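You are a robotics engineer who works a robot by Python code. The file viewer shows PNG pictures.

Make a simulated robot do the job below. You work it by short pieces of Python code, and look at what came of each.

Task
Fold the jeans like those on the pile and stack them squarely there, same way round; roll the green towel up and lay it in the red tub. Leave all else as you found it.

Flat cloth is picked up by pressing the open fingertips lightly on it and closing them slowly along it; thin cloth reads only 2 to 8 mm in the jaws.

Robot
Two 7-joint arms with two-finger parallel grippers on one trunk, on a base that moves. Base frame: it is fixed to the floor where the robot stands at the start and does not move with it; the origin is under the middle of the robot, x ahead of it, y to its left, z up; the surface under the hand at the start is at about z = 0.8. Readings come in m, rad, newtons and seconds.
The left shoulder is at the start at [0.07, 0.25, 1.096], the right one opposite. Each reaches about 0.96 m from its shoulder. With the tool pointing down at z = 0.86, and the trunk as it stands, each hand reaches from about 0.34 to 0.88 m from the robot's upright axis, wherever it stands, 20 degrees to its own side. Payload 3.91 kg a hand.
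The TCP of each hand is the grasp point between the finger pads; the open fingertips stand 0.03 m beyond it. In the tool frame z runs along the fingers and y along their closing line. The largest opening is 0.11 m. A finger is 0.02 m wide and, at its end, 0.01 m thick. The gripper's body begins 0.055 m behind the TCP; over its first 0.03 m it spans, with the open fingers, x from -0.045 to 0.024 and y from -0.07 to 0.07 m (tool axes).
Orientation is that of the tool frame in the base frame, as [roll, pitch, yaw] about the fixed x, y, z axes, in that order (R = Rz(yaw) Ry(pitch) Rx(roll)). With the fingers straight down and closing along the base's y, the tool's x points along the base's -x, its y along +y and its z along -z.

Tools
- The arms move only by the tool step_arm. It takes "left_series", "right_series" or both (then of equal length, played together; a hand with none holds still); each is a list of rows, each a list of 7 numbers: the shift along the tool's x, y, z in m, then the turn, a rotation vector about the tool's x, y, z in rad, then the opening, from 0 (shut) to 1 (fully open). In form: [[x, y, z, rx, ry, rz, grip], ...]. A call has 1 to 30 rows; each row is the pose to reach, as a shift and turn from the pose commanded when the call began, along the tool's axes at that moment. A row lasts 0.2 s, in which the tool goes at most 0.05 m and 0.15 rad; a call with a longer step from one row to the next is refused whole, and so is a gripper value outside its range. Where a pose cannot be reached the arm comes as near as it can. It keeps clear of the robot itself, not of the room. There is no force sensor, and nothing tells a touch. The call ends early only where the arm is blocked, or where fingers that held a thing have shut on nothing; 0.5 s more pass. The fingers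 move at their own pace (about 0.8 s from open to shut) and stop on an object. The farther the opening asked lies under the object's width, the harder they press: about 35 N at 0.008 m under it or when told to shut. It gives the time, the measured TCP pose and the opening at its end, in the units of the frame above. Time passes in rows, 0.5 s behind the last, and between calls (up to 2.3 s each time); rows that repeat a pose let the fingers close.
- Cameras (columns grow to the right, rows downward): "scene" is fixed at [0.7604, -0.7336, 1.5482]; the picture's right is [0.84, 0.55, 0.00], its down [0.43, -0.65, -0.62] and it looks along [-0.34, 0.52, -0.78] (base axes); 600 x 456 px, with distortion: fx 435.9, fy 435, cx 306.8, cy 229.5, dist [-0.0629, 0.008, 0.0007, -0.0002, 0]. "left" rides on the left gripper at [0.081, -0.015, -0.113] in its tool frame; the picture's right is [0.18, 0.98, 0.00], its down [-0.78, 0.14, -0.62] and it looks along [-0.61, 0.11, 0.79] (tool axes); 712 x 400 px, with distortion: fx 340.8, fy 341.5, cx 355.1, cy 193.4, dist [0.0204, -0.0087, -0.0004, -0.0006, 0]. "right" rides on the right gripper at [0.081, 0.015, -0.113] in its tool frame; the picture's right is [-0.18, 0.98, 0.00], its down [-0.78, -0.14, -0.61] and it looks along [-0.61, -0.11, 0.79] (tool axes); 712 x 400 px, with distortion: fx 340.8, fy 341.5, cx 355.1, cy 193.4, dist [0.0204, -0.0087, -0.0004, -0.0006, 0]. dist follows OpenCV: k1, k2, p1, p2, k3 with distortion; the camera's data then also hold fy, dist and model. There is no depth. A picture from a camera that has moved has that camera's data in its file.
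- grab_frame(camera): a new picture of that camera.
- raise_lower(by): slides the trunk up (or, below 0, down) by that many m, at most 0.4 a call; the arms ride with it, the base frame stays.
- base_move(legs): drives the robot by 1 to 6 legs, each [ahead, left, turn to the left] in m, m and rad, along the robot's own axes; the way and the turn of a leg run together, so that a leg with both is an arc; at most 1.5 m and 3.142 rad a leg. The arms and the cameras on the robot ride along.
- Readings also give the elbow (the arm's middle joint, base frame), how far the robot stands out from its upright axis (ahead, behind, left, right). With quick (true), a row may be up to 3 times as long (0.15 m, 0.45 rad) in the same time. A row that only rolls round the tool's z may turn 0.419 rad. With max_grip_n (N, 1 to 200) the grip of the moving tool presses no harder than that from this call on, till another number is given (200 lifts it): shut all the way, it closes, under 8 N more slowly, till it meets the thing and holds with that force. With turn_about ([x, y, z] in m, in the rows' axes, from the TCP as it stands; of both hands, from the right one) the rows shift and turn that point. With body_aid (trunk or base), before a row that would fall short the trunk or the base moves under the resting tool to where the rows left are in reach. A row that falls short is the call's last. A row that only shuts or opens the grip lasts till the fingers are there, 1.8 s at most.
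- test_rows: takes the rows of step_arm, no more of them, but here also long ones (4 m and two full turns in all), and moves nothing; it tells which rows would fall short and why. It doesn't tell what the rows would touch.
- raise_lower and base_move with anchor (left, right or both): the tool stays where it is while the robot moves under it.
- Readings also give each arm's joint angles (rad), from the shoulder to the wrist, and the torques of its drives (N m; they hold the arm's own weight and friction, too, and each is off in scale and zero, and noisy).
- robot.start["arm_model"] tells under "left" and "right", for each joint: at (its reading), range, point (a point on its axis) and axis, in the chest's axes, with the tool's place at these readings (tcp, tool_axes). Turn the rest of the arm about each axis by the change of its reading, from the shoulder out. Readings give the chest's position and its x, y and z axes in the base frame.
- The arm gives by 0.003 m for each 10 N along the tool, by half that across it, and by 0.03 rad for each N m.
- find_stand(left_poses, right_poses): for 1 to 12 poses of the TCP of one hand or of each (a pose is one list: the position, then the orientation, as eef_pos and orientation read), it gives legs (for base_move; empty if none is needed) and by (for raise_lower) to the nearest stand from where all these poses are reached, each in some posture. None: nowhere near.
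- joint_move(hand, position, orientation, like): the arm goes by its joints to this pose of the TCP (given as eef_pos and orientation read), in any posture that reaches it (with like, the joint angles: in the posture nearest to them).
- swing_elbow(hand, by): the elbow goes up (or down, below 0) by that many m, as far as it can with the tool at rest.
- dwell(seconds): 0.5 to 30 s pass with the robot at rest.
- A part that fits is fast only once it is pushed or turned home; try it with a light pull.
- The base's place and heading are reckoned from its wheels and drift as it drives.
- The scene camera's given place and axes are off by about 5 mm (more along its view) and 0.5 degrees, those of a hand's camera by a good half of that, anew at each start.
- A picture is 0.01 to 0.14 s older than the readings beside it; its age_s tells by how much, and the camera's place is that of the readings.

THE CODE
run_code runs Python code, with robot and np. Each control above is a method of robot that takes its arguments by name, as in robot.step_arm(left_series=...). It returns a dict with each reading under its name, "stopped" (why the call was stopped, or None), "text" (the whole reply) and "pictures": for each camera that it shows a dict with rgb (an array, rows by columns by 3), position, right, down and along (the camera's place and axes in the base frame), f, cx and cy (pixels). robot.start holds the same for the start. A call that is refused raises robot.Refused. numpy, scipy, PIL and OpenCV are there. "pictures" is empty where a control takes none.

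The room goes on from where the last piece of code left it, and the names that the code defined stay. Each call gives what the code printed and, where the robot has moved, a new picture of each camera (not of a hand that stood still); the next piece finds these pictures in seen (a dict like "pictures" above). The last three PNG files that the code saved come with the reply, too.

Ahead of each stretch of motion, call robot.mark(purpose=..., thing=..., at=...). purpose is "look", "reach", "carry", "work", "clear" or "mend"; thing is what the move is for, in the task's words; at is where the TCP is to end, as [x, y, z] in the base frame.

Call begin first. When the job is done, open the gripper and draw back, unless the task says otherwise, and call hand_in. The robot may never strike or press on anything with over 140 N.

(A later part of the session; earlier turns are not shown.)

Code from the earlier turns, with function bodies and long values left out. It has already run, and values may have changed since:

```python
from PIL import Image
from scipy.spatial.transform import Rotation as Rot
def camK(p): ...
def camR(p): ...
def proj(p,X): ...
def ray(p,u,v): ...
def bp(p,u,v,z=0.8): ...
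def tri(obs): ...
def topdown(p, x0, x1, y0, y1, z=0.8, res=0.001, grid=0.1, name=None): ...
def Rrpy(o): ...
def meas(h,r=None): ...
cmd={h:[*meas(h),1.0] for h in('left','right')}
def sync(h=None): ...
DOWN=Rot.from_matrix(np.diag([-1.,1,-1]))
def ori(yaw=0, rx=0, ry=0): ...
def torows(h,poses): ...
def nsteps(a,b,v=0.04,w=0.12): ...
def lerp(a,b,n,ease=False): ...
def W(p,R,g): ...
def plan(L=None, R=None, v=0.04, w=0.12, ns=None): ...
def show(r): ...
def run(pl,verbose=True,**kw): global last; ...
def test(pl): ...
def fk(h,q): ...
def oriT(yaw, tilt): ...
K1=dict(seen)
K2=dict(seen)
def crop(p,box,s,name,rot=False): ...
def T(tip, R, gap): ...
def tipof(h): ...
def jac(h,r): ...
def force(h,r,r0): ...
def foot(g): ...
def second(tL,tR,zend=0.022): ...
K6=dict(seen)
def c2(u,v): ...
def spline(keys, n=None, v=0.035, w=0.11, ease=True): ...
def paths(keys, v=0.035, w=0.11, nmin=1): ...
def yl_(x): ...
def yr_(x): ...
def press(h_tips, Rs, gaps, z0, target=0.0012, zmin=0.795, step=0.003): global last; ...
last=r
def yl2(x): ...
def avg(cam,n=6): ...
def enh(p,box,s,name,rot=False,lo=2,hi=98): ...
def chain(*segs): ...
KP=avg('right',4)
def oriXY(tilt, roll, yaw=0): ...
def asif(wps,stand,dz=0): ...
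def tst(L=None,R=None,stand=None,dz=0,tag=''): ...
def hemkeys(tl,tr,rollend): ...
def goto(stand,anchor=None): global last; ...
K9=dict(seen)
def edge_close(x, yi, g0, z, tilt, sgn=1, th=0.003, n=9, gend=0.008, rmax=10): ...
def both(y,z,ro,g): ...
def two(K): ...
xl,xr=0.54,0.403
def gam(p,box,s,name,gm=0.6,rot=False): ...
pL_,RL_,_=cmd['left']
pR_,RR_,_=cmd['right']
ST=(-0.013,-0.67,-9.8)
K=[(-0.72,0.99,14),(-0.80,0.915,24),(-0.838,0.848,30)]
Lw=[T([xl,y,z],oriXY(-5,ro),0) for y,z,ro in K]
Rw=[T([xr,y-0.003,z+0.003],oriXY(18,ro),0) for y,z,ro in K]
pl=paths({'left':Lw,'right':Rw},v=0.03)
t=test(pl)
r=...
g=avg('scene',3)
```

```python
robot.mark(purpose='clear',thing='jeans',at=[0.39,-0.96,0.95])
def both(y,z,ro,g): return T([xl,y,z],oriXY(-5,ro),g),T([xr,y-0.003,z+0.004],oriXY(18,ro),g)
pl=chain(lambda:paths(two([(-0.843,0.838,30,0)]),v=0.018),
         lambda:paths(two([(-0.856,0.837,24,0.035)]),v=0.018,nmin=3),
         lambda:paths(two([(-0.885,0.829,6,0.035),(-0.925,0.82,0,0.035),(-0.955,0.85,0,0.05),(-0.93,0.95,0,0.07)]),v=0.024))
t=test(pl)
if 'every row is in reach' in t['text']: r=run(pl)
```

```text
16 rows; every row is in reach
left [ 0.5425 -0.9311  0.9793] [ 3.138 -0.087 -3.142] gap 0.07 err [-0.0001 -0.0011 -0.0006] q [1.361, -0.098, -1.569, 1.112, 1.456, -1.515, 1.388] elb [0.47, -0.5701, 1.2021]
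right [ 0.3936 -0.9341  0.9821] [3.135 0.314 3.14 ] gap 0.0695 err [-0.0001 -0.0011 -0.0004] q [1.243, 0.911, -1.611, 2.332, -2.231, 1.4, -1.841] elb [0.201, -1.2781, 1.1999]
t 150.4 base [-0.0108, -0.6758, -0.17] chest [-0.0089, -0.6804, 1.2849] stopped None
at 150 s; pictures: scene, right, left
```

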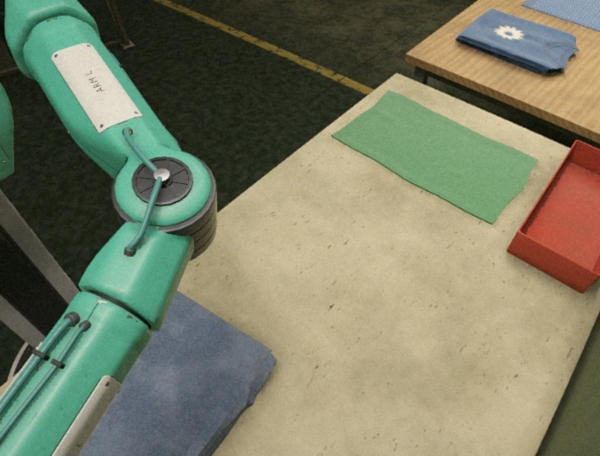

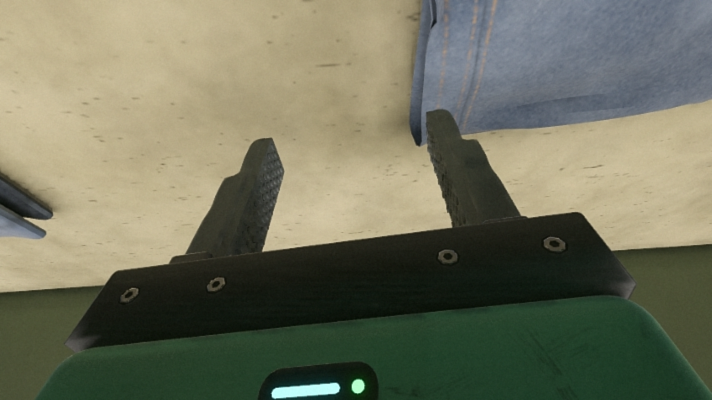

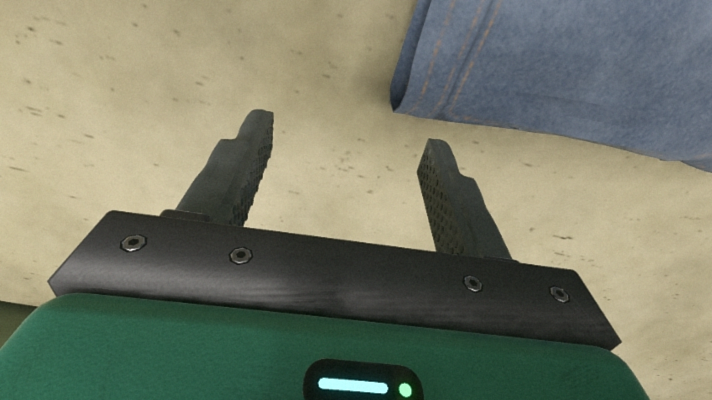

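```python
KC=dict(seen)
def kp(u,v): return (600-u/4,270-v/4)
def zabove(p,uv,xy):
    d=ray(p,*uv); o=p['position']; t=((np.array(xy)-o[:2])@d[:2])/(d[:2]@d[:2]); X=o+t*d; return np.round(X,3)
b1=bp(KP,*kp(950,535),0.806); print('near-left loop bottom',np.round(b1,3),' its top',zabove(KP,kp(950,492),b1[:2]),' upper pair loop bottom/top',zabove(KP,kp(970,378),b1[:2]),zabove(KP,kp(970,330),b1[:2]))
b2=bp(KP,*kp(1025,498),0.806); print('outer leg loop',np.round(b2,3),zabove(KP,kp(1000,432),b2[:2]),zabove(KP,kp(1005,272),b2[:2]))
b3=bp(KP,*kp(1382,125),0.815); print('near-right',np.round(b3,3))
b4=bp(KP,*kp(555,440),0.815); print('crotch',np.round(b4,3),zabove(KP,kp(555,303),b4[:2]))
b5=bp(K9['left'],63,198,0.809); print('far-left K9',np.round(b5,3),zabove(K9['left'],(45,220),b5[:2]))
b6=bp(KC['right'],52,214,0.809); print('far-left now',np.round(b6,3),zabove(KC['right'],(45,235),b6[:2]))
b7=bp(K6['right'],*c2(1010,185),0.809); print('far-left K6',np.round(b7,3),zabove(K6['right'],c2(1008,122),b7[:2]))
for z in (0.84,0.85):
    print(z,'K2 near-right',np.round(bp(K2['right'],196,53,z),3),'knee-right',np.round(bp(K2['right'],371,42,z),3),'band-right',np.round(bp(K2['right'],394,12,z),3))
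    print(z,'K1',[np.round(bp(K1['right'],*uv,z),3) for uv in [(403,169),(397,201),(385,209),(294,216),(285,183)]])
print('my waist corner',tri([(KC['left'],394,112),(KC['right'],418,146)]))
```

```text
near-left loop bottom [ 0.24  -1.316  0.806]  its top [ 0.239 -1.317  0.816]  upper pair loop bottom/top [ 0.234 -1.319  0.84 ] [ 0.233 -1.319  0.85 ]
outer leg loop [ 0.23  -1.332  0.806] [ 0.234 -1.33   0.822] [ 0.23  -1.332  0.856]
near-right [ 0.184 -1.545  0.815]
crotch [ 0.331 -1.316  0.815] [ 0.326 -1.32   0.846]
far-left K9 [ 0.605 -1.363  0.809] [ 0.607 -1.36   0.835]
far-left now [ 0.601 -1.361  0.809] [ 0.603 -1.359  0.839]
far-left K6 [ 0.586 -1.353  0.809] [ 0.587 -1.351  0.835]
0.84 K2 near-right [ 0.203 -1.577  0.84 ] knee-right [ 0.541 -1.595  0.84 ] band-right [ 0.585 -1.54   0.84 ]
0.84 K1 [array([ 0.602, -1.316,  0.84 ]), array([ 0.589, -1.519,  0.84 ]), array([ 0.545, -1.573,  0.84 ]), array([ 0.203, -1.56 ,  0.84 ]), array([ 0.229, -1.329,  0.84 ])]
0.85 K2 near-right [ 0.208 -1.57   0.85 ] knee-right [ 0.541 -1.588  0.85 ] band-right [ 0.583 -1.533  0.85 ]
0.85 K1 [array([ 0.6 , -1.3 ,  0.85]), array([ 0.587, -1.501,  0.85 ]), array([ 0.544, -1.554,  0.85 ]), array([ 0.208, -1.541,  0.85 ]), array([ 0.233, -1.314,  0.85 ])]
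my waist corner (array([ 0.56147538, -0.88845424,  0.82475566]), [array([3.7, 1.2]), array([-3.1, -0.1])])
at 150 s; pictures: none, as the robot has not moved
```

```python
def oriF(tilt,roll,spin=-180,yaw=0):
    return Rot.from_euler('z',yaw,degrees=True)*Rot.from_euler('x',roll,degrees=True)*Rot.from_euler('y',-tilt,degrees=True)*Rot.from_euler('z',spin,degrees=True)*DOWN
STP=(-0.06,-0.42,-10); STQ=(-0.13,-1.38,-8)
xl,xr=0.475,0.32; TL,TR=-2,14
flipL=[T([0.52,-0.74,1.0],oriF(0,0,-40),0.09),T([0.52,-0.66,1.02],oriF(0,0,-120),0.1)]
flipR=[T([0.37,-0.97,1.0],oriF(10,0,-40),0.09),T([0.35,-0.96,1.02],oriF(10,0,-120),0.1)]
def pair(c,yaw,roll,g,half=0.0775):
    e=Rot.from_euler('z',yaw,degrees=True).apply([1,0,0]); c=np.array(c,float)
    return T(c+half*e,oriF(TL,roll,-180,yaw),g),T(c-half*e+[0,0,0.002],oriF(TR,roll,-180,yaw),g)
xm=(xl+xr)/2
pk=[pair([xm,-0.54,0.9],0,-5,0.1),pair([xm,-0.54,0.81],0,-5,0.1),pair([xm,-0.58,0.812],0,-25,0),pair([xm,-0.66,1.05],0,-10,0),pair([xm,-0.72,1.2],0,0,0),pair([0.42,-0.62,1.2],41,0,0),pair([0.45,-0.51,1.2],82,0,0)]
U=np.array([np.cos(np.radians(-8)),np.sin(np.radians(-8))]); V=np.array([-U[1],U[0]])
def uv(u,v,z): return [*(u*U+v*V),z]
vm=-1.258-0.1675
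pq=[pair(uv(0.81,vm,1.17),82,0,0),pair(uv(0.65,vm,1.08),82,-15,0),pair(uv(0.483,vm,0.865),82,-30,0),pair(uv(0.38,vm,0.87),82,-10,0.05)]
Lw=flipL+asif([k[0] for k in pk],STP)+asif([k[0] for k in pq],STQ); Rw=flipR+asif([k[1] for k in pk],STP)+asif([k[1] for k in pq],STQ)
tst(Lw,Rw)
```

```text
None 0 : left hand would fall short: row 3, 4, 5, 6, 7 (row 3: joint 6, 7 at its end (1 is at the shoulder); short by 0.043 m and 1.292 rad; another posture of the arm reaches the last pose; with body_aid the robot looks for a place from which the rows are in reach)
at 150 s; pictures: scene
```

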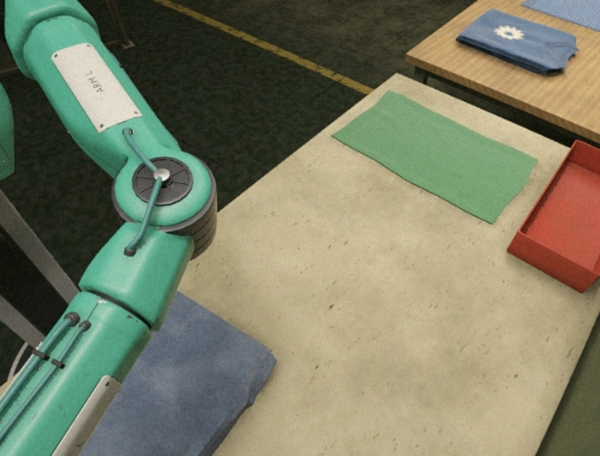

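```python
def torows(h,poses):
    p0,R0,_=cmd[h]; out=[]; prev=np.zeros(3)
    for p,R,g in poses:
        rv=(R0.inv()*R).as_rotvec(); a=np.linalg.norm(rv)
        if a>1e-6:
            alt=rv*(a-2*np.pi)/a
            if np.linalg.norm(alt-prev)<np.linalg.norm(rv-prev): rv=alt
        prev=rv
        out.append([*map(float,R0.inv().apply(p-p0)),*map(float,rv),float(np.clip(g,0,1))])
    return out
tst(Lw,Rw)
print(np.round(np.array(torows('left',Lw))[:,3:6],2))
```

```text
None 0 : every row is in reach
[[-0.03 -0.08  0.7 ]
 [-0.09 -0.05  2.09]
 [-0.08 -0.14  3.14]
 [-0.08 -0.14  3.14]
 [-0.08 -0.68  3.09]
 [-0.08 -0.27  3.13]
 [-0.08 -0.    3.14]
 [-0.06 -0.06  2.42]
 [-0.04 -0.09  1.71]
 [-0.05 -0.09  1.74]
 [-0.24 -0.32  1.73]
 [-0.43 -0.54  1.69]
 [-0.17 -0.24  1.74]]
at 150 s; pictures: scene
```

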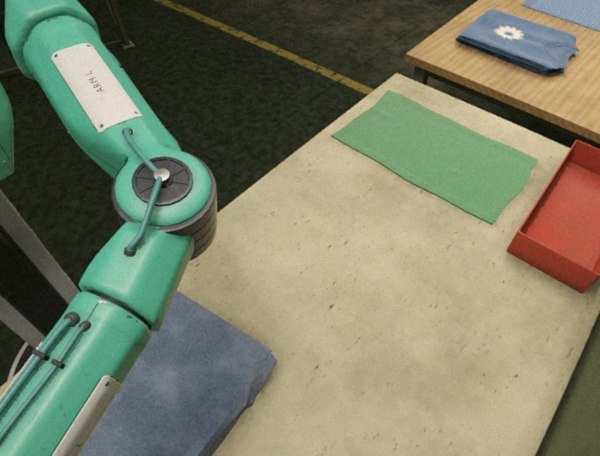

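```python
from scipy.spatial import cKDTree
def handpts(h,p,R,g=1):
    pts=[];rad=[]
    for y in np.linspace(-0.055,0.055,6):
        for z in (-0.073,-0.095): pts.append([0,y,z]); rad.append(0.028)
    for z in (-0.075,-0.095): pts.append([-0.028,0,z]); rad.append(0.022)
    pts.append([0.088,-0.015 if h=='left' else 0.015,-0.123]); rad.append(0.026)
    pts.append([0.05,0,-0.13]); rad.append(0.012)
    for z in (-0.135,-0.16): pts.append([0,0,z]); rad.append(0.042)
    pts.append([0,0,-0.19]); rad.append(0.06)
    for s in(-1,1):
        for z in (0.022,0,-0.02,-0.04): pts.append([0,s*(g*0.055+0.007),z]); rad.append(0.012)
    return R.apply(np.array(pts))+p,np.array(rad)
def clear(pl):
    m=[]
    n=len(next(iter(pl.values())))
    for i in range(n):
        a,ra=handpts('left',*(pl['left'][i] if 'left' in pl else cmd['left'])); b,rb=handpts('right',*(pl['right'][i] if 'right' in pl else cmd['right']))
        m.append((np.linalg.norm(a[:,None]-b[None],axis=2)-ra[:,None]-rb[None]).min())
    print('hand clearance',np.round(min(m),3),'at row',int(np.argmin(m))); return min(m)
pre=pair([xm,-0.535,0.905],0,-5,0.1)
pl=paths({'left':[T([0.53,-0.76,0.99],oriF(0,0,-30),0.09),T([0.52,-0.68,1.01],oriF(0,0,-105),0.1),T([0.525,-0.73,0.96],oriF(-2,-3,-160),0.1),asif([pre[0]],STP)[0]],
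          'right':[T([0.36,-0.95,0.99],oriF(12,0,-30),0.09),T([0.34,-0.93,1.01],oriF(10,0,-105),0.1),T([0.345,-0.85,0.96],oriF(14,-3,-160),0.1),asif([pre[1]],STP)[0]]},v=0.042,w=0.14)
c=clear(pl); t=test(pl)
if c>0.01 and 'every row is in reach' in t['text']:
    robot.mark(purpose='reach',thing='jeans',at=[0.32,-0.535,0.935])
    n=len(pl['left'])//3
    r=run({h:pl[h][:n] for h in pl}); KD={c:robot.grab_frame(camera=c)['pictures'][c] for c in('left','right')}
    r=run({h:pl[h][n:] for h in pl}); r=goto(STP)
    Image.fromarray(np.vstack([KD['left']['rgb'],KD['right']['rgb']])).save('a.png')
```

```text
hand clearance 0.039 at row 25
26 rows; every row is in reach
left [ 0.5259 -0.7296  1.0277] [ 3.138 -0.005  2.306] gap 0.0911 err [-0.0005 -0.0012 -0.0001] q [1.454, 0.435, -1.597, 1.789, 1.447, -1.524, 0.698] elb [0.4881, -0.3611, 1.2411]
right [ 0.3464 -0.9495  1.0266] [2.992 0.136 2.29 ] gap 0.0934 err [ 0.0001 -0.0009 -0.0005] q [1.21, 0.99, -1.435, 2.447, -2.023, 1.553, -1.044] elb [0.1732, -1.294, 1.204]
t 152.6 base [-0.0108, -0.6758, -0.17] chest [-0.0093, -0.6798, 1.285] stopped None
left [ 0.526  -0.7871  0.9346] [3.054e+00 3.800e-02 1.000e-03] gap 0.1001 err [ 0.0002 -0.0013 -0.0003] q [1.358, 0.311, -1.707, 1.614, 1.395, -1.295, -1.634] elb [0.4892, -0.4091, 1.2]
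right [ 0.3624 -0.7882  0.9367] [ 3.058 -0.243  0.026] gap 0.0995 err [-0.     -0.0016  0.0007] q [1.037, 0.44, -1.583, 2.22, -2.353, 1.747, 1.529] elb [0.2979, -1.1419, 1.0961]
t 157.3 base [-0.0108, -0.6758, -0.17] chest [-0.0088, -0.6786, 1.2845] stopped None
left [ 0.4751 -0.5232  0.9348] [ 3.054e+00  3.700e-02 -2.000e-03] gap 0.1001 err [0. 0. 0.] q [1.358, 0.311, -1.707, 1.614, 1.395, -1.295, -1.632] elb [0.4398, -0.145, 1.2001]
right [ 0.3118 -0.5241  0.9364] [ 3.056 -0.243  0.025] gap 0.0995 err [0. 0. 0.] q [1.037, 0.44, -1.583, 2.22, -2.353, 1.745, 1.527] elb [0.246, -0.878, 1.0958]
t 159.6 base [-0.0602, -0.4101, -0.175] chest [-0.0593, -0.413, 1.2842] stopped None
at 160 s; pictures: scene, right, left, a.png
```

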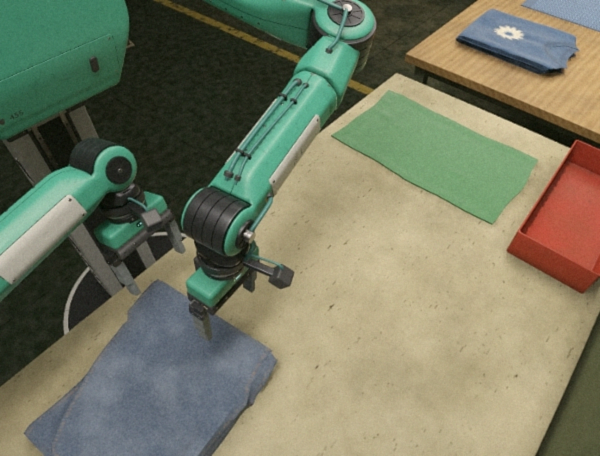

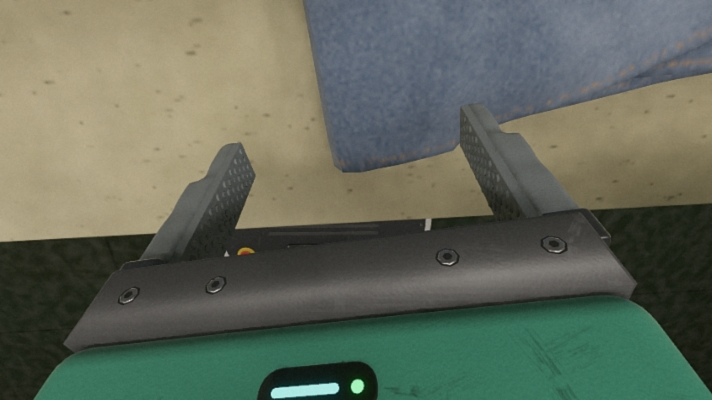

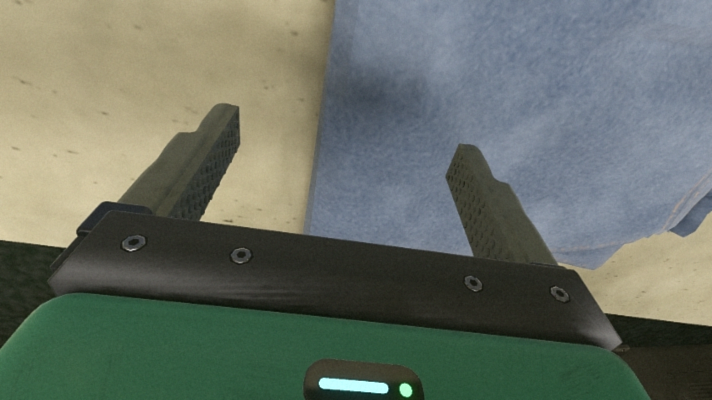

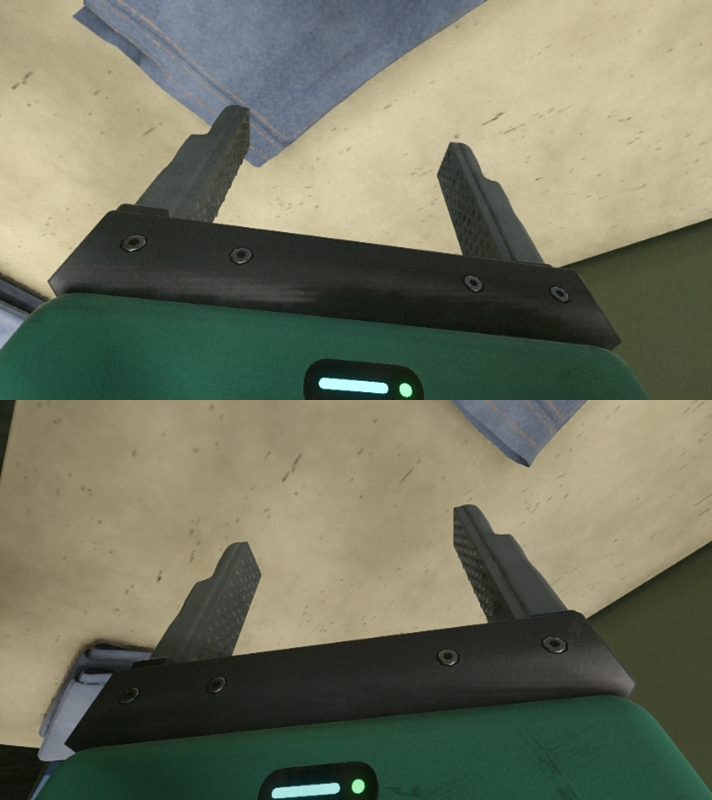

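```python
KE=dict(seen)
a=topdown(seen['left'],0.22,0.62,-0.92,-0.42,z=0.82,res=0.0008,grid=0.05)
b=topdown(seen['right'],0.22,0.62,-0.92,-0.42,z=0.82,res=0.0008,grid=0.05)
c=topdown(seen['scene'],0.22,0.62,-0.92,-0.42,z=0.82,res=0.0008,grid=0.05)
d=topdown(KD['left'],0.22,0.62,-0.92,-0.42,z=0.82,res=0.0008,grid=0.05)
Image.fromarray(np.vstack([np.hstack([a,b]),np.hstack([c,d])])).save('a.png')
print(tri([(seen['right'],340,170),(seen['scene'],158,280)]))
```

```text
(array([ 0.28364778, -0.51575124,  0.84155796]), [array([5.7, 2.8]), array([ 2.4, -0.5])])
at 160 s; pictures: a.png
```

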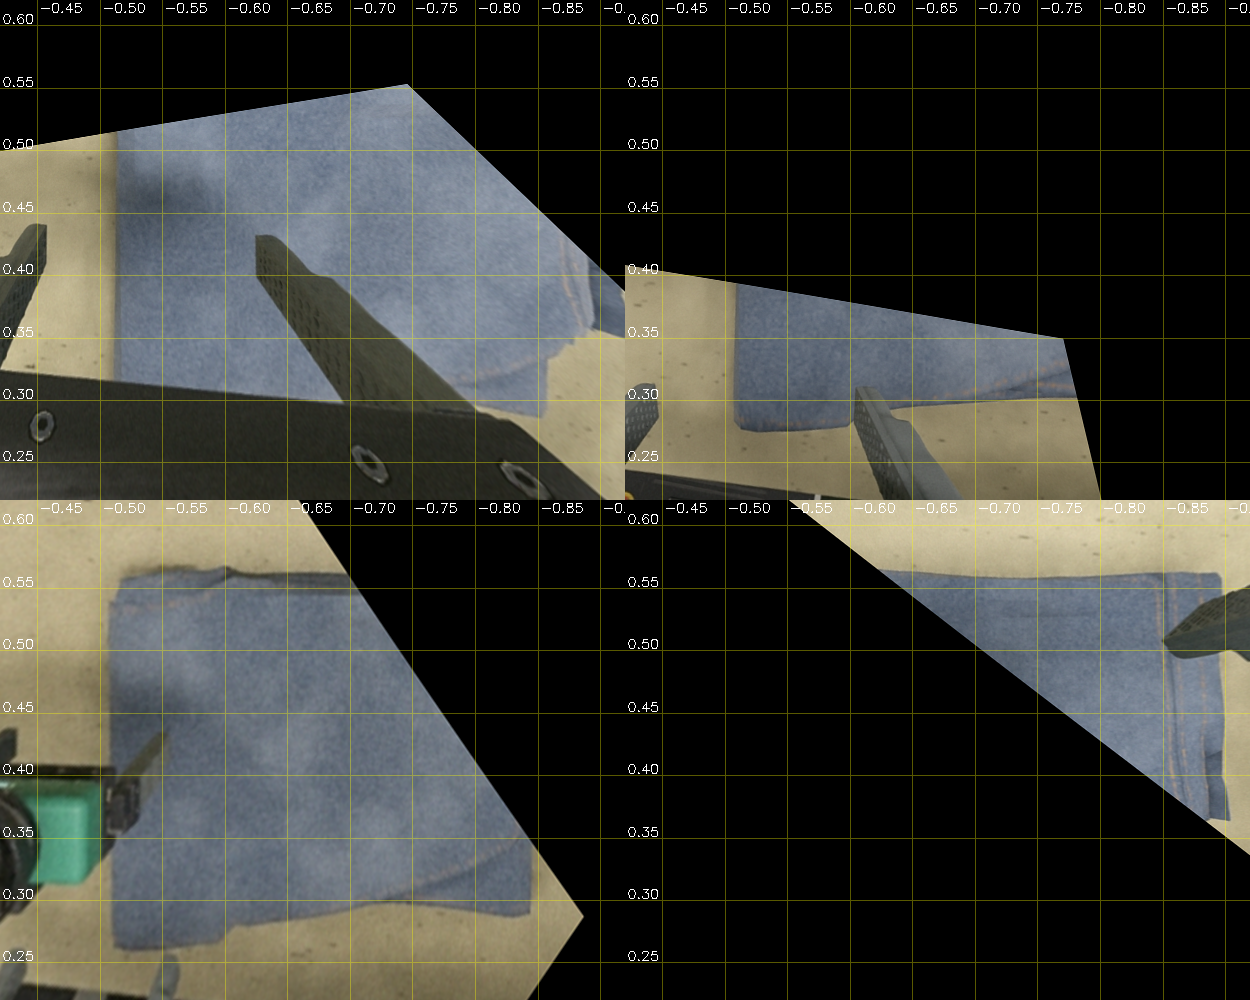

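```python
xl,xr=0.470,0.330; TL,TR=-3,18; yi=-0.593; g0=0.098; xm=(xl+xr)/2; half=(xl-xr)/2
RL=oriF(TL,-6.5); RR=oriF(TR,-6.5)
pl=paths({'left':[T([xl,yi+g0/2,0.86],RL,g0),T([xl,yi+g0/2,0.822],RL,g0)],'right':[T([xr,yi+g0/2,0.86],RR,g0),T([xr,yi+g0/2,0.827],RR,g0)]},v=0.025)
c=clear(pl)
robot.mark(purpose='reach',thing='jeans',at=[0.322,-0.541,0.84])
if c>0.01:
    r=run(pl)
    z=press({'left':(xl,yi+g0/2),'right':(xr,yi+g0/2)},{'left':RL,'right':RR},{'left':g0,'right':g0},{'left':0.8065,'right':0.812},target=0.002)
```

```text
hand clearance 0.037 at row 1
left [ 0.4711 -0.5417  0.852 ] [ 3.03   0.054 -0.005] gap 0.097 err [-0.0005 -0.0011  0.0002] q [1.229, 0.246, -1.742, 1.473, 1.318, -1.189, -1.684] elb [0.427, -0.169, 1.1502]
right [ 0.3213 -0.5416  0.8552] [ 3.023 -0.309  0.03 ] gap 0.0995 err [ 0.0006 -0.0008 -0.0001] q [0.946, 0.476, -1.7, 2.105, -2.581, 1.607, 1.496] elb [0.2199, -0.8872, 1.0691]
t 161.0 base [-0.0602, -0.4102, -0.175] chest [-0.0593, -0.4139, 1.2846] stopped None
0 left cmd 0.8065 tip [ 0.469  -0.5457  0.8102] give 0.0034 F [-1.9  1.1  8.8]
0 right cmd 0.812 tip [ 0.3303 -0.5455  0.8136] give 0.0017 F [ 1.7 -1.5  6.5]
1 left cmd 0.8065 tip [ 0.4695 -0.5458  0.8099] give 0.0031 F [-3.1  2.4  8.8]
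1 right cmd 0.809 tip [ 0.3308 -0.5455  0.813 ] give 0.0041 F [2.8 0.9 8.2]
at 162 s; pictures: scene, right, left
```

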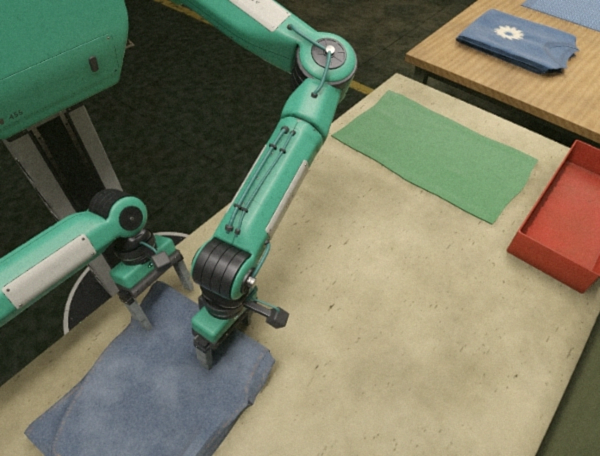

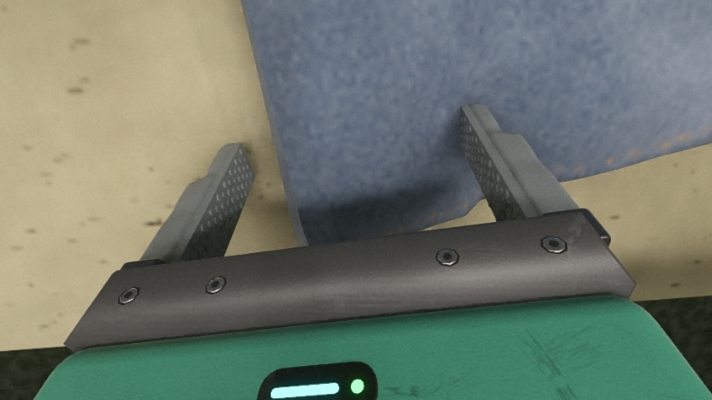

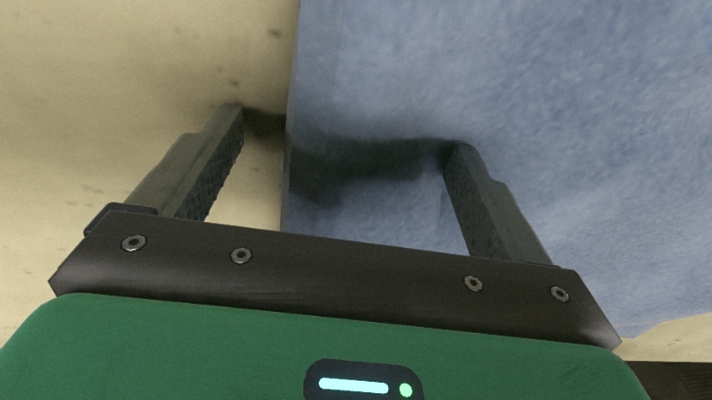

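```python
def edge_closeF(x,yi,g0,z,tilt,th=0.0115,n=10,gend=0.022,rmax=22):
    out=[]
    for g in list(np.linspace(g0,gend,n+1)[1:])+[0.01,0]:
        gg=max(g,gend); ro=min(rmax,np.degrees(np.arctan(th/(gg+0.005))))
        out.append(T([x,yi+gg/2,z],oriF(tilt,-ro),g))
    return out
pl={'left':edge_closeF(xl,yi,g0,0.8075,TL),'right':edge_closeF(xr,yi,g0,0.8105,TR)}
r=run(pl)
```

```text
left [ 0.4701 -0.5712  0.8414] [ 2.745  0.052 -0.028] gap 0.0247 err [-0.0015 -0.0004  0.0061] q [1.14, 0.291, -1.677, 1.473, 1.304, -0.934, -1.78] elb [0.414, -0.148, 1.119]
right [ 0.3219 -0.5695  0.8418] [ 2.74  -0.298  0.124] gap 0.0166 err [0.0012 0.0018 0.0048] q [1.031, 0.401, -1.852, 2.033, -2.571, 1.772, 1.518] elb [0.2499, -0.8649, 1.0859]
t 165.3 base [-0.0602, -0.4102, -0.175] chest [-0.0612, -0.4123, 1.2836] stopped None
at 165 s; pictures: scene, right, left
```

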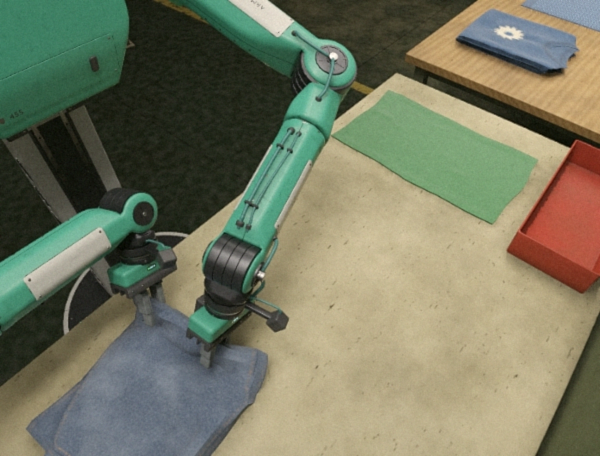

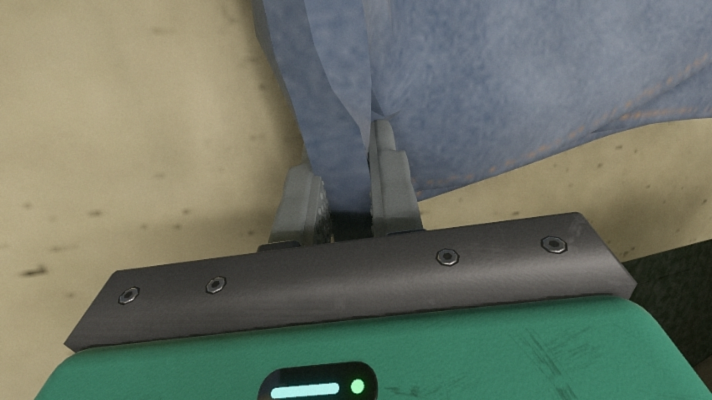

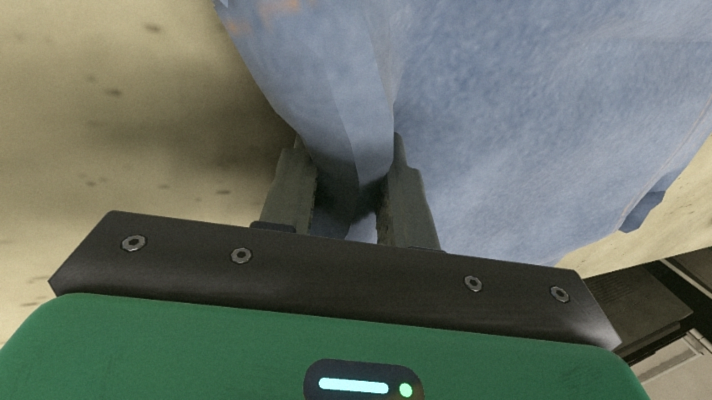

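```python
def pair(c,yaw,roll,g,tl=None,tr=None,hf=None):
    e=Rot.from_euler('z',yaw,degrees=True).apply([1,0,0]); c=np.array(c,float); hf=hf or half
    return T(c+hf*e,oriF(TL if tl is None else tl,roll,-180,yaw),g),T(c-hf*e+[0,0,0.003],oriF(TR if tr is None else tr,roll,-180,yaw),g)
def ppaths(ks,**kw): return paths({'left':[k[0] for k in ks],'right':[k[1] for k in ks]},**kw)
pl=ppaths([pair([xm,-0.59,0.87],0,-20,0),pair([xm,-0.645,1.01],0,-10,0),pair([xm,-0.69,1.12],0,-3,0),pair([xm,-0.70,1.19],0,0,0)],v=0.028)
c=clear(pl); t=test(pl)
robot.mark(purpose='carry',thing='jeans',at=[0.32,-0.70,1.22])
if c>0.01 and 'every row is in reach' in t['text']: r=run(pl)
```

```text
hand clearance 0.038 at row 16
17 rows; every row is in reach
left [ 0.4704 -0.7028  1.2179] [-3.142  0.054 -0.006] gap 0.0218 err [-0.0012 -0.0028 -0.0021] q [1.744, -0.182, -1.461, 1.066, 1.733, -1.724, -1.691] elb [0.411, -0.339, 1.3531]
right [ 0.3211 -0.7025  1.2206] [ 3.136 -0.314  0.004] gap 0.0146 err [ 0.0004 -0.0025 -0.0009] q [1.714, 1.005, -1.304, 2.388, -1.534, 1.672, 1.197] elb [0.1252, -1.0342, 1.3219]
t 171.3 base [-0.0602, -0.4102, -0.177] chest [-0.059, -0.4162, 1.2835] stopped None
at 171 s; pictures: scene, right, left
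```

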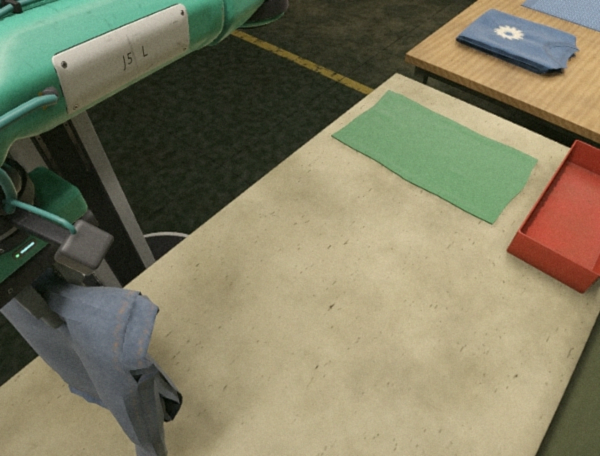

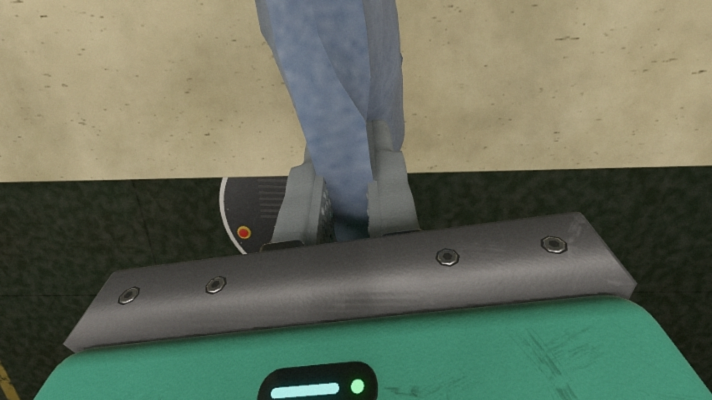

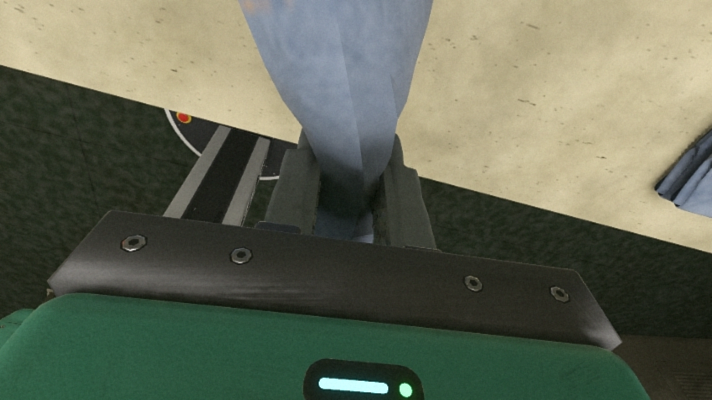

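```python
show(last)
g=avg('scene',3)
gam(g,(0,230,260,456),6,'a.png',0.7)
for nm,X in dict(tipL=tipof('left'),tipR=tipof('right'),edge_top=[0.563,-0.70,1.19],edge_mid=[0.563,-0.70,1.04],edge_bot=[0.563,-0.70,0.89],outer_bot=[0.29,-0.70,0.92]).items(): print(nm,np.round(proj(g,X)[0]))
```

```text
left [ 0.4704 -0.7028  1.2179] [-3.142  0.054 -0.006] gap 0.0218 err [-0.0012 -0.0028 -0.0021] q [1.744, -0.182, -1.461, 1.066, 1.733, -1.724, -1.691] elb [0.411, -0.339, 1.3531]
right [ 0.3211 -0.7025  1.2206] [ 3.136 -0.314  0.004] gap 0.0146 err [ 0.0004 -0.0025 -0.0009] q [1.714, 1.005, -1.304, 2.388, -1.534, 1.672, 1.197] elb [0.1252, -1.0342, 1.3219]
t 171.3 base [-0.0602, -0.4102, -0.177] chest [-0.059, -0.4162, 1.2835] stopped None
tipL [ 62. 316.]
tipR [-21. 248.]
edge_top [134. 368.]
edge_mid [176. 417.]
edge_bot [202. 447.]
outer_bot [ 67. 338.]
at 174 s; pictures: a.png
```

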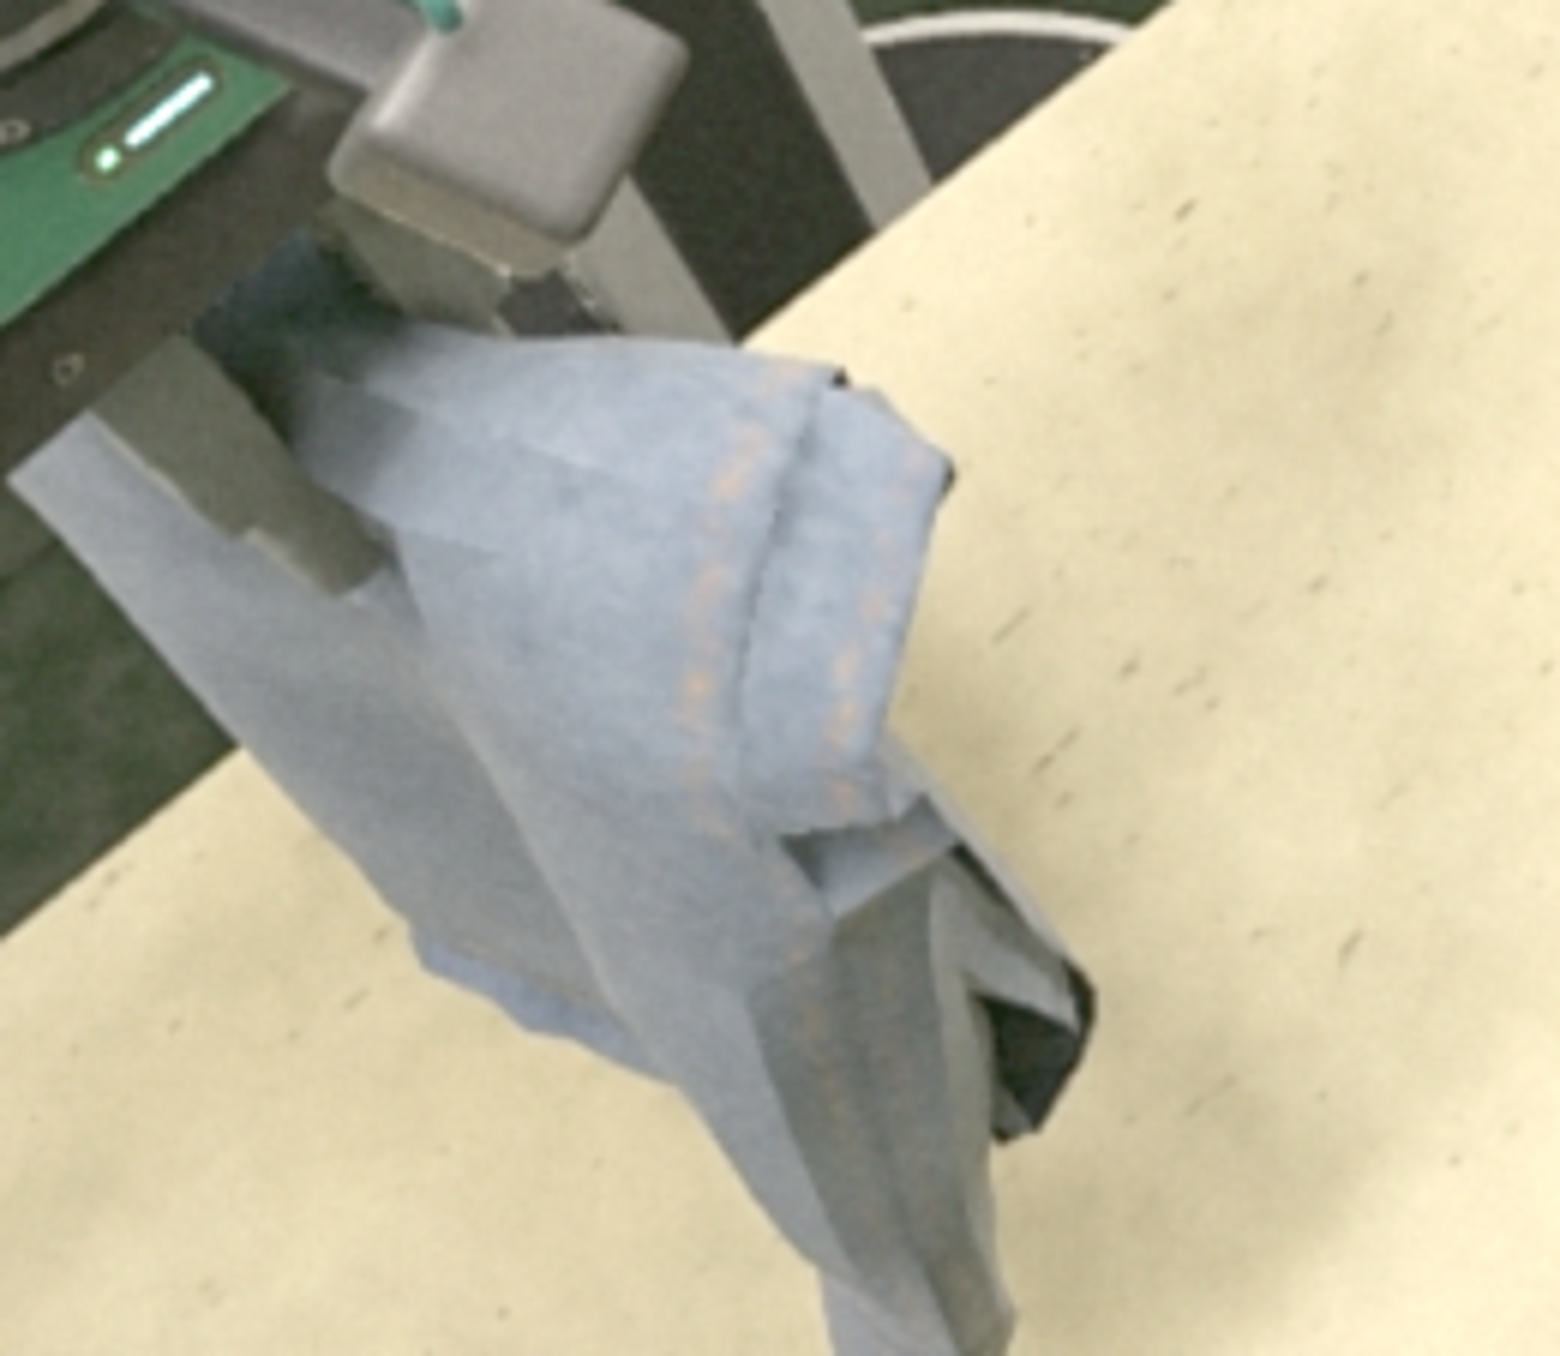

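```python
STQ=(-0.13,-1.38,-8)
vm=-1.4185
tgt=pair(uv(0.63,vm+0.15,1.21),82,0,0,tl=-3,tr=16)
endL=asif([tgt[0]],STQ)[0]; endR=asif([tgt[1]],STQ)[0]
mid=pair([0.46,-0.55,1.2],40,0,0,tl=-3,tr=17)
pl=paths({'left':[mid[0],endL],'right':[mid[1],endR]},v=0.03,w=0.09)
d=[np.linalg.norm((a[0]+0.03*a[1].apply([0,0,1]))-(b[0]+0.03*b[1].apply([0,0,1]))) for a,b in zip(pl['left'],pl['right'])]
print(np.round([min(d),max(d)],4))
c=clear(pl); t=test(pl)
robot.mark(purpose='carry',thing='jeans',at=[float(v) for v in tgt[1][0]])
if c>0.01 and 'every row is in reach' in t['text'] and max(d)<0.143:
    r=run(pl)
    if not r['stopped']: r=goto(STQ)
```

```text
[0.139  0.1402]
hand clearance 0.032 at row 15
18 rows; every row is in reach
left [ 0.5316 -0.327   1.2373] [3.14  0.059 1.388] gap 0.0196 err [ 0.0009 -0.0018 -0.0027] q [1.78, 0.745, -1.47, 1.778, 1.798, -1.721, -0.508] elb [0.392, 0.0189, 1.351]
right [ 0.5048 -0.47    1.2417] [-3.142 -0.285  1.391] gap 0.013 err [ 0.0005  0.0027 -0.0001] q [1.646, 0.297, -1.302, 1.597, -1.422, 1.581, -0.239] elb [0.323, -0.8371, 1.3198]
t 177.8 base [-0.0602, -0.4102, -0.177] chest [-0.0574, -0.4118, 1.2853] stopped None
left [ 0.4566 -1.2831  1.2375] [-3.142  0.06   1.424] gap 0.0196 err [0. 0. 0.] q [1.78, 0.747, -1.468, 1.782, 1.799, -1.721, -0.506] elb [0.304, -0.942, 1.3508]
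right [ 0.4353 -1.4269  1.2416] [-3.135 -0.29   1.433] gap 0.0119 err [0. 0. 0.] q [1.642, 0.297, -1.299, 1.595, -1.417, 1.58, -0.246] elb [0.2668, -1.8011, 1.3191]
t 183.0 base [-0.1365, -1.3901, -0.139] chest [-0.1281, -1.3899, 1.2852] stopped None
at 183 s; pictures: scene, right, left
```

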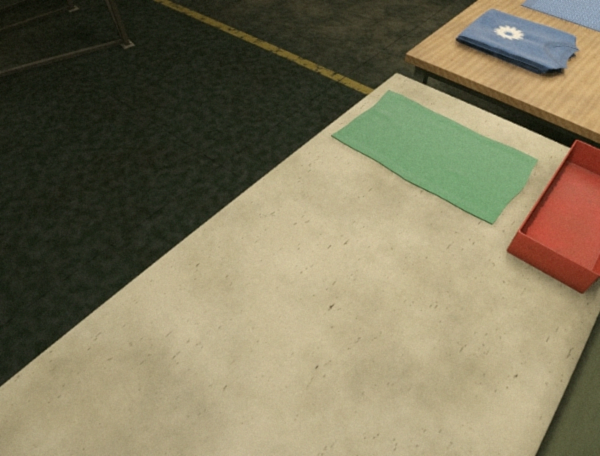

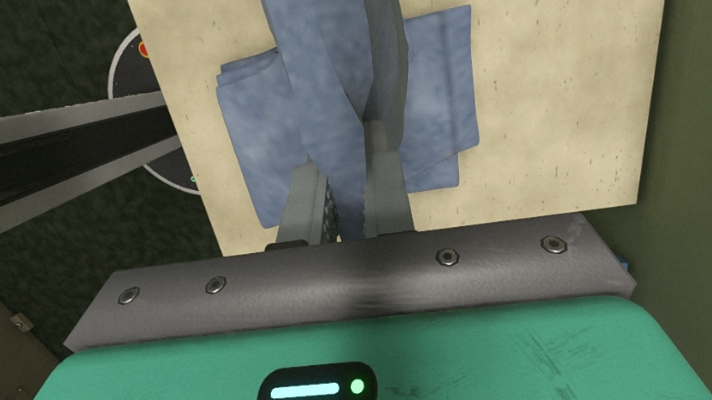

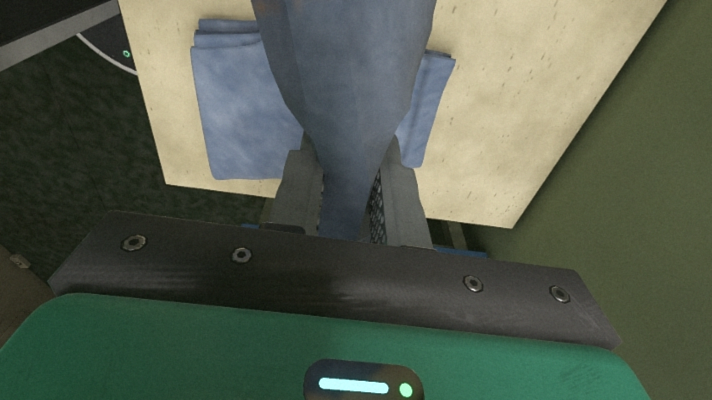

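```python
KF=dict(seen)
a=topdown(KF['left'],0.1,0.72,-1.72,-1.2,z=0.845,res=0.0007,grid=0.05)
b=topdown(KF['right'],0.1,0.72,-1.72,-1.2,z=0.845,res=0.0007,grid=0.05)
Image.fromarray(np.hstack([a,b])).save('a.png')
for nm,l,r_ in [('far-left',(456,60),(471,5)),('band-right',(421,167),(479,144)),('near-right',(214,179),(263,228)),('near-left outer leg',(190,48),(216,88)),('table far corner',(513,228),(637,204))]:
    X,e=tri([(KF['left'],*l),(KF['right'],*r_)]); print(nm,np.round(X,3),e,'u,v',np.round([X[:2]@U,X[:2]@V],3))
```

```text
far-left [ 0.591 -1.363  0.874] [array([-0.9, -0.1]), array([ 1. , -0.4])] u,v [ 0.775 -1.267]
band-right [ 0.57  -1.541  0.879] [array([-1.6, -0.1]), array([ 2. , -0.6])] u,v [ 0.779 -1.447]
near-right [ 0.215 -1.574  0.889] [array([-1.8,  0.4]), array([ 1.8, -0.7])] u,v [ 0.432 -1.529]
near-left outer leg [ 0.238 -1.356  0.888] [array([-1.8,  0.2]), array([ 1.6, -0.4])] u,v [ 0.424 -1.309]
table far corner [ 0.802 -1.726  0.837] [array([-2. , -0.5]), array([ 3.1, -0.4])] u,v [ 1.035 -1.597]
at 183 s; pictures: a.png
```

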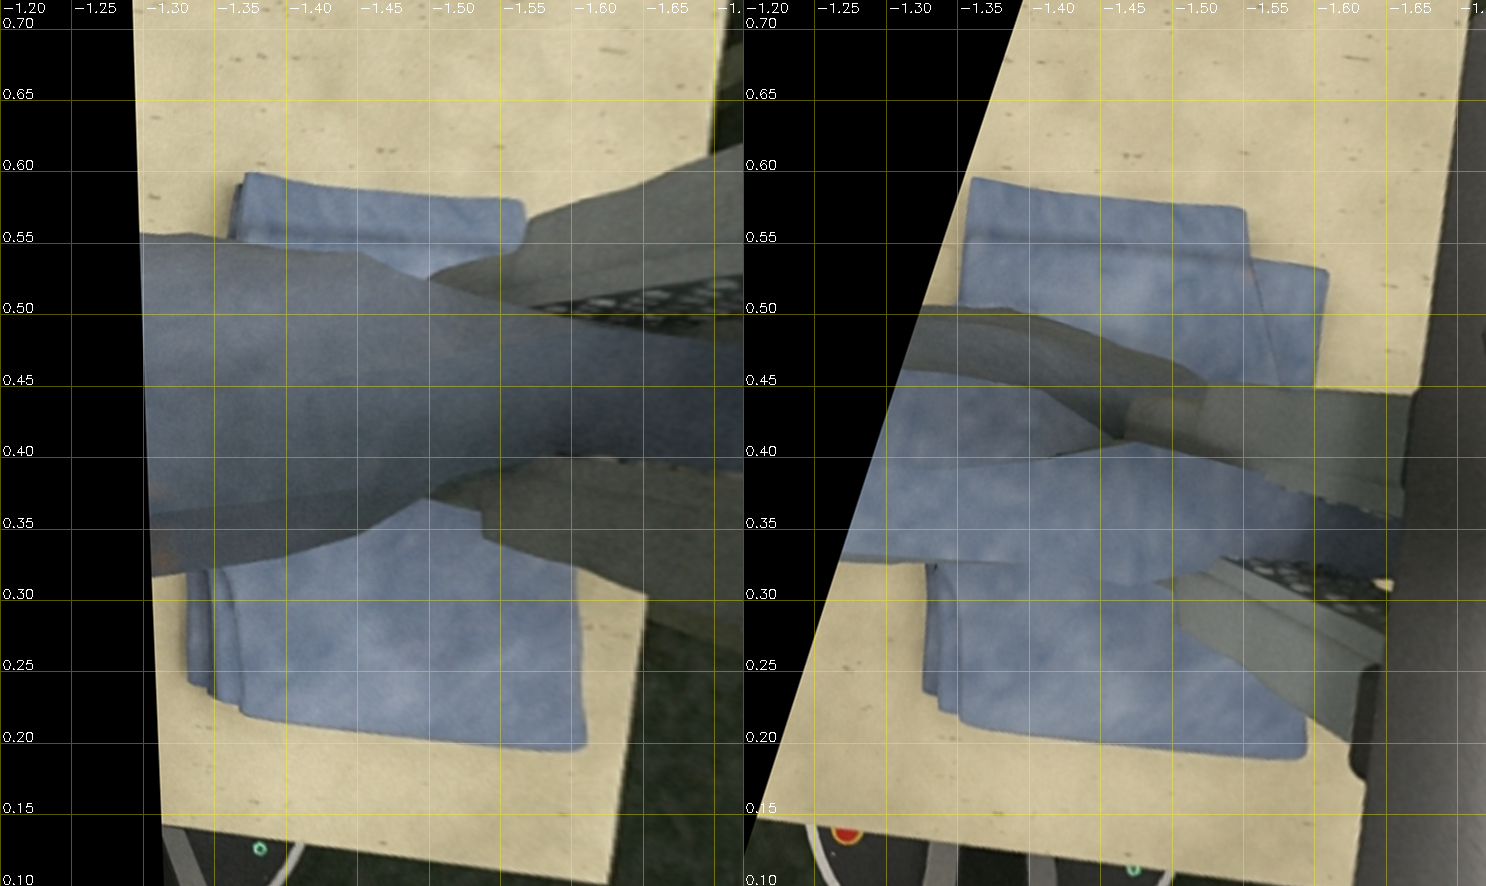

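```python
U=np.array([np.cos(np.radians(-6)),np.sin(np.radians(-6))]); V=np.array([-U[1],U[0]])
vm=-1.453; YW=84
def pp(u,z,ro,g=0,v=None): return pair(uv(u,vm if v is None else v,z),YW,ro,g,tl=-3,tr=16)
pl=chain(lambda:ppaths([pp(0.70,1.205,0,v=vm+0.03),pp(0.772,1.17,0),pp(0.775,1.128,0)],v=0.028),
         lambda:ppaths([pp(0.70,1.113,-6),pp(0.60,1.058,-17),pp(0.515,0.98,-28),pp(0.462,0.912,-37),pp(0.442,0.886,-40)],v=0.022))
c=clear(pl); t=test(pl)
robot.mark(purpose='carry',thing='jeans',at=[float(v) for v in pl['right'][-1][0]])
if c>0.01 and 'every row is in reach' in t['text']: r=run(pl)
```

```text
hand clearance 0.031 at row 0
36 rows; right hand would fall short: row 28, 29, 30 (row 28: joint 5 at its end (1 is at the shoulder); short by 0.004 m and 0.0 rad; another posture of the arm reaches the last pose; with body_aid the robot looks for a place from which the rows are in reach)
at 185 s; pictures: scene
```

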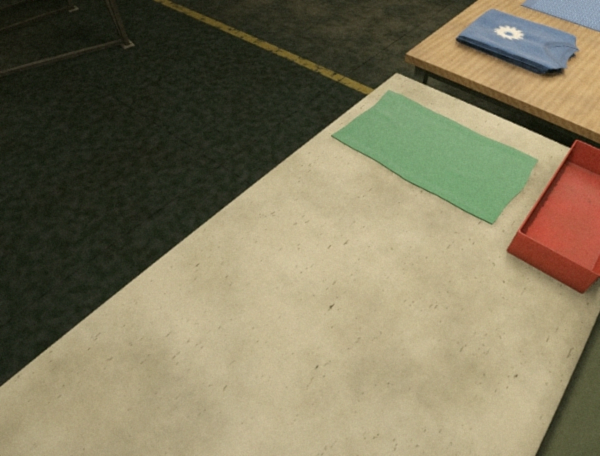

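```python
for ro in (-32,-27,-22):
    pl=chain(lambda:ppaths([pp(0.70,1.205,0,v=vm+0.03),pp(0.772,1.17,0),pp(0.775,1.128,0)],v=0.028),
         lambda:ppaths([pp(0.70,1.113,-5),pp(0.60,1.058,0.45*ro),pp(0.515,0.98,0.72*ro),pp(0.462,0.912,0.93*ro),pp(0.442,0.884,ro)],v=0.022))
    t=test(pl); ROE=ro
    if 'every row is in reach' in t['text']: break
c=clear(pl)
robot.mark(purpose='carry',thing='jeans',at=[float(v) for v in pl['right'][-1][0]])
if c>0.01 and 'every row is in reach' in t['text']: r=run(pl)
```

```text
36 rows; every row is in reach
hand clearance 0.031 at row 0
left [ 0.2797 -1.423   0.9089] [2.578 0.046 1.438] gap 0.0191 err [ 0.0003 -0.0046 -0.0005] q [1.309, 0.337, -2.025, 2.197, 0.508, -1.532, 0.527] elb [0.3508, -1.0921, 1.1781]
right [ 0.264  -1.5676  0.9126] [ 2.564 -0.243  1.618] gap 0.0113 err [-0.0003 -0.0001  0.0011] q [0.925, 0.86, -1.642, 2.335, -2.829, 1.157, -0.016] elb [0.0741, -1.967, 1.1181]
t 193.1 base [-0.1365, -1.39, -0.139] chest [-0.1299, -1.3927, 1.2853] stopped None
at 193 s; pictures: scene, right, left
```

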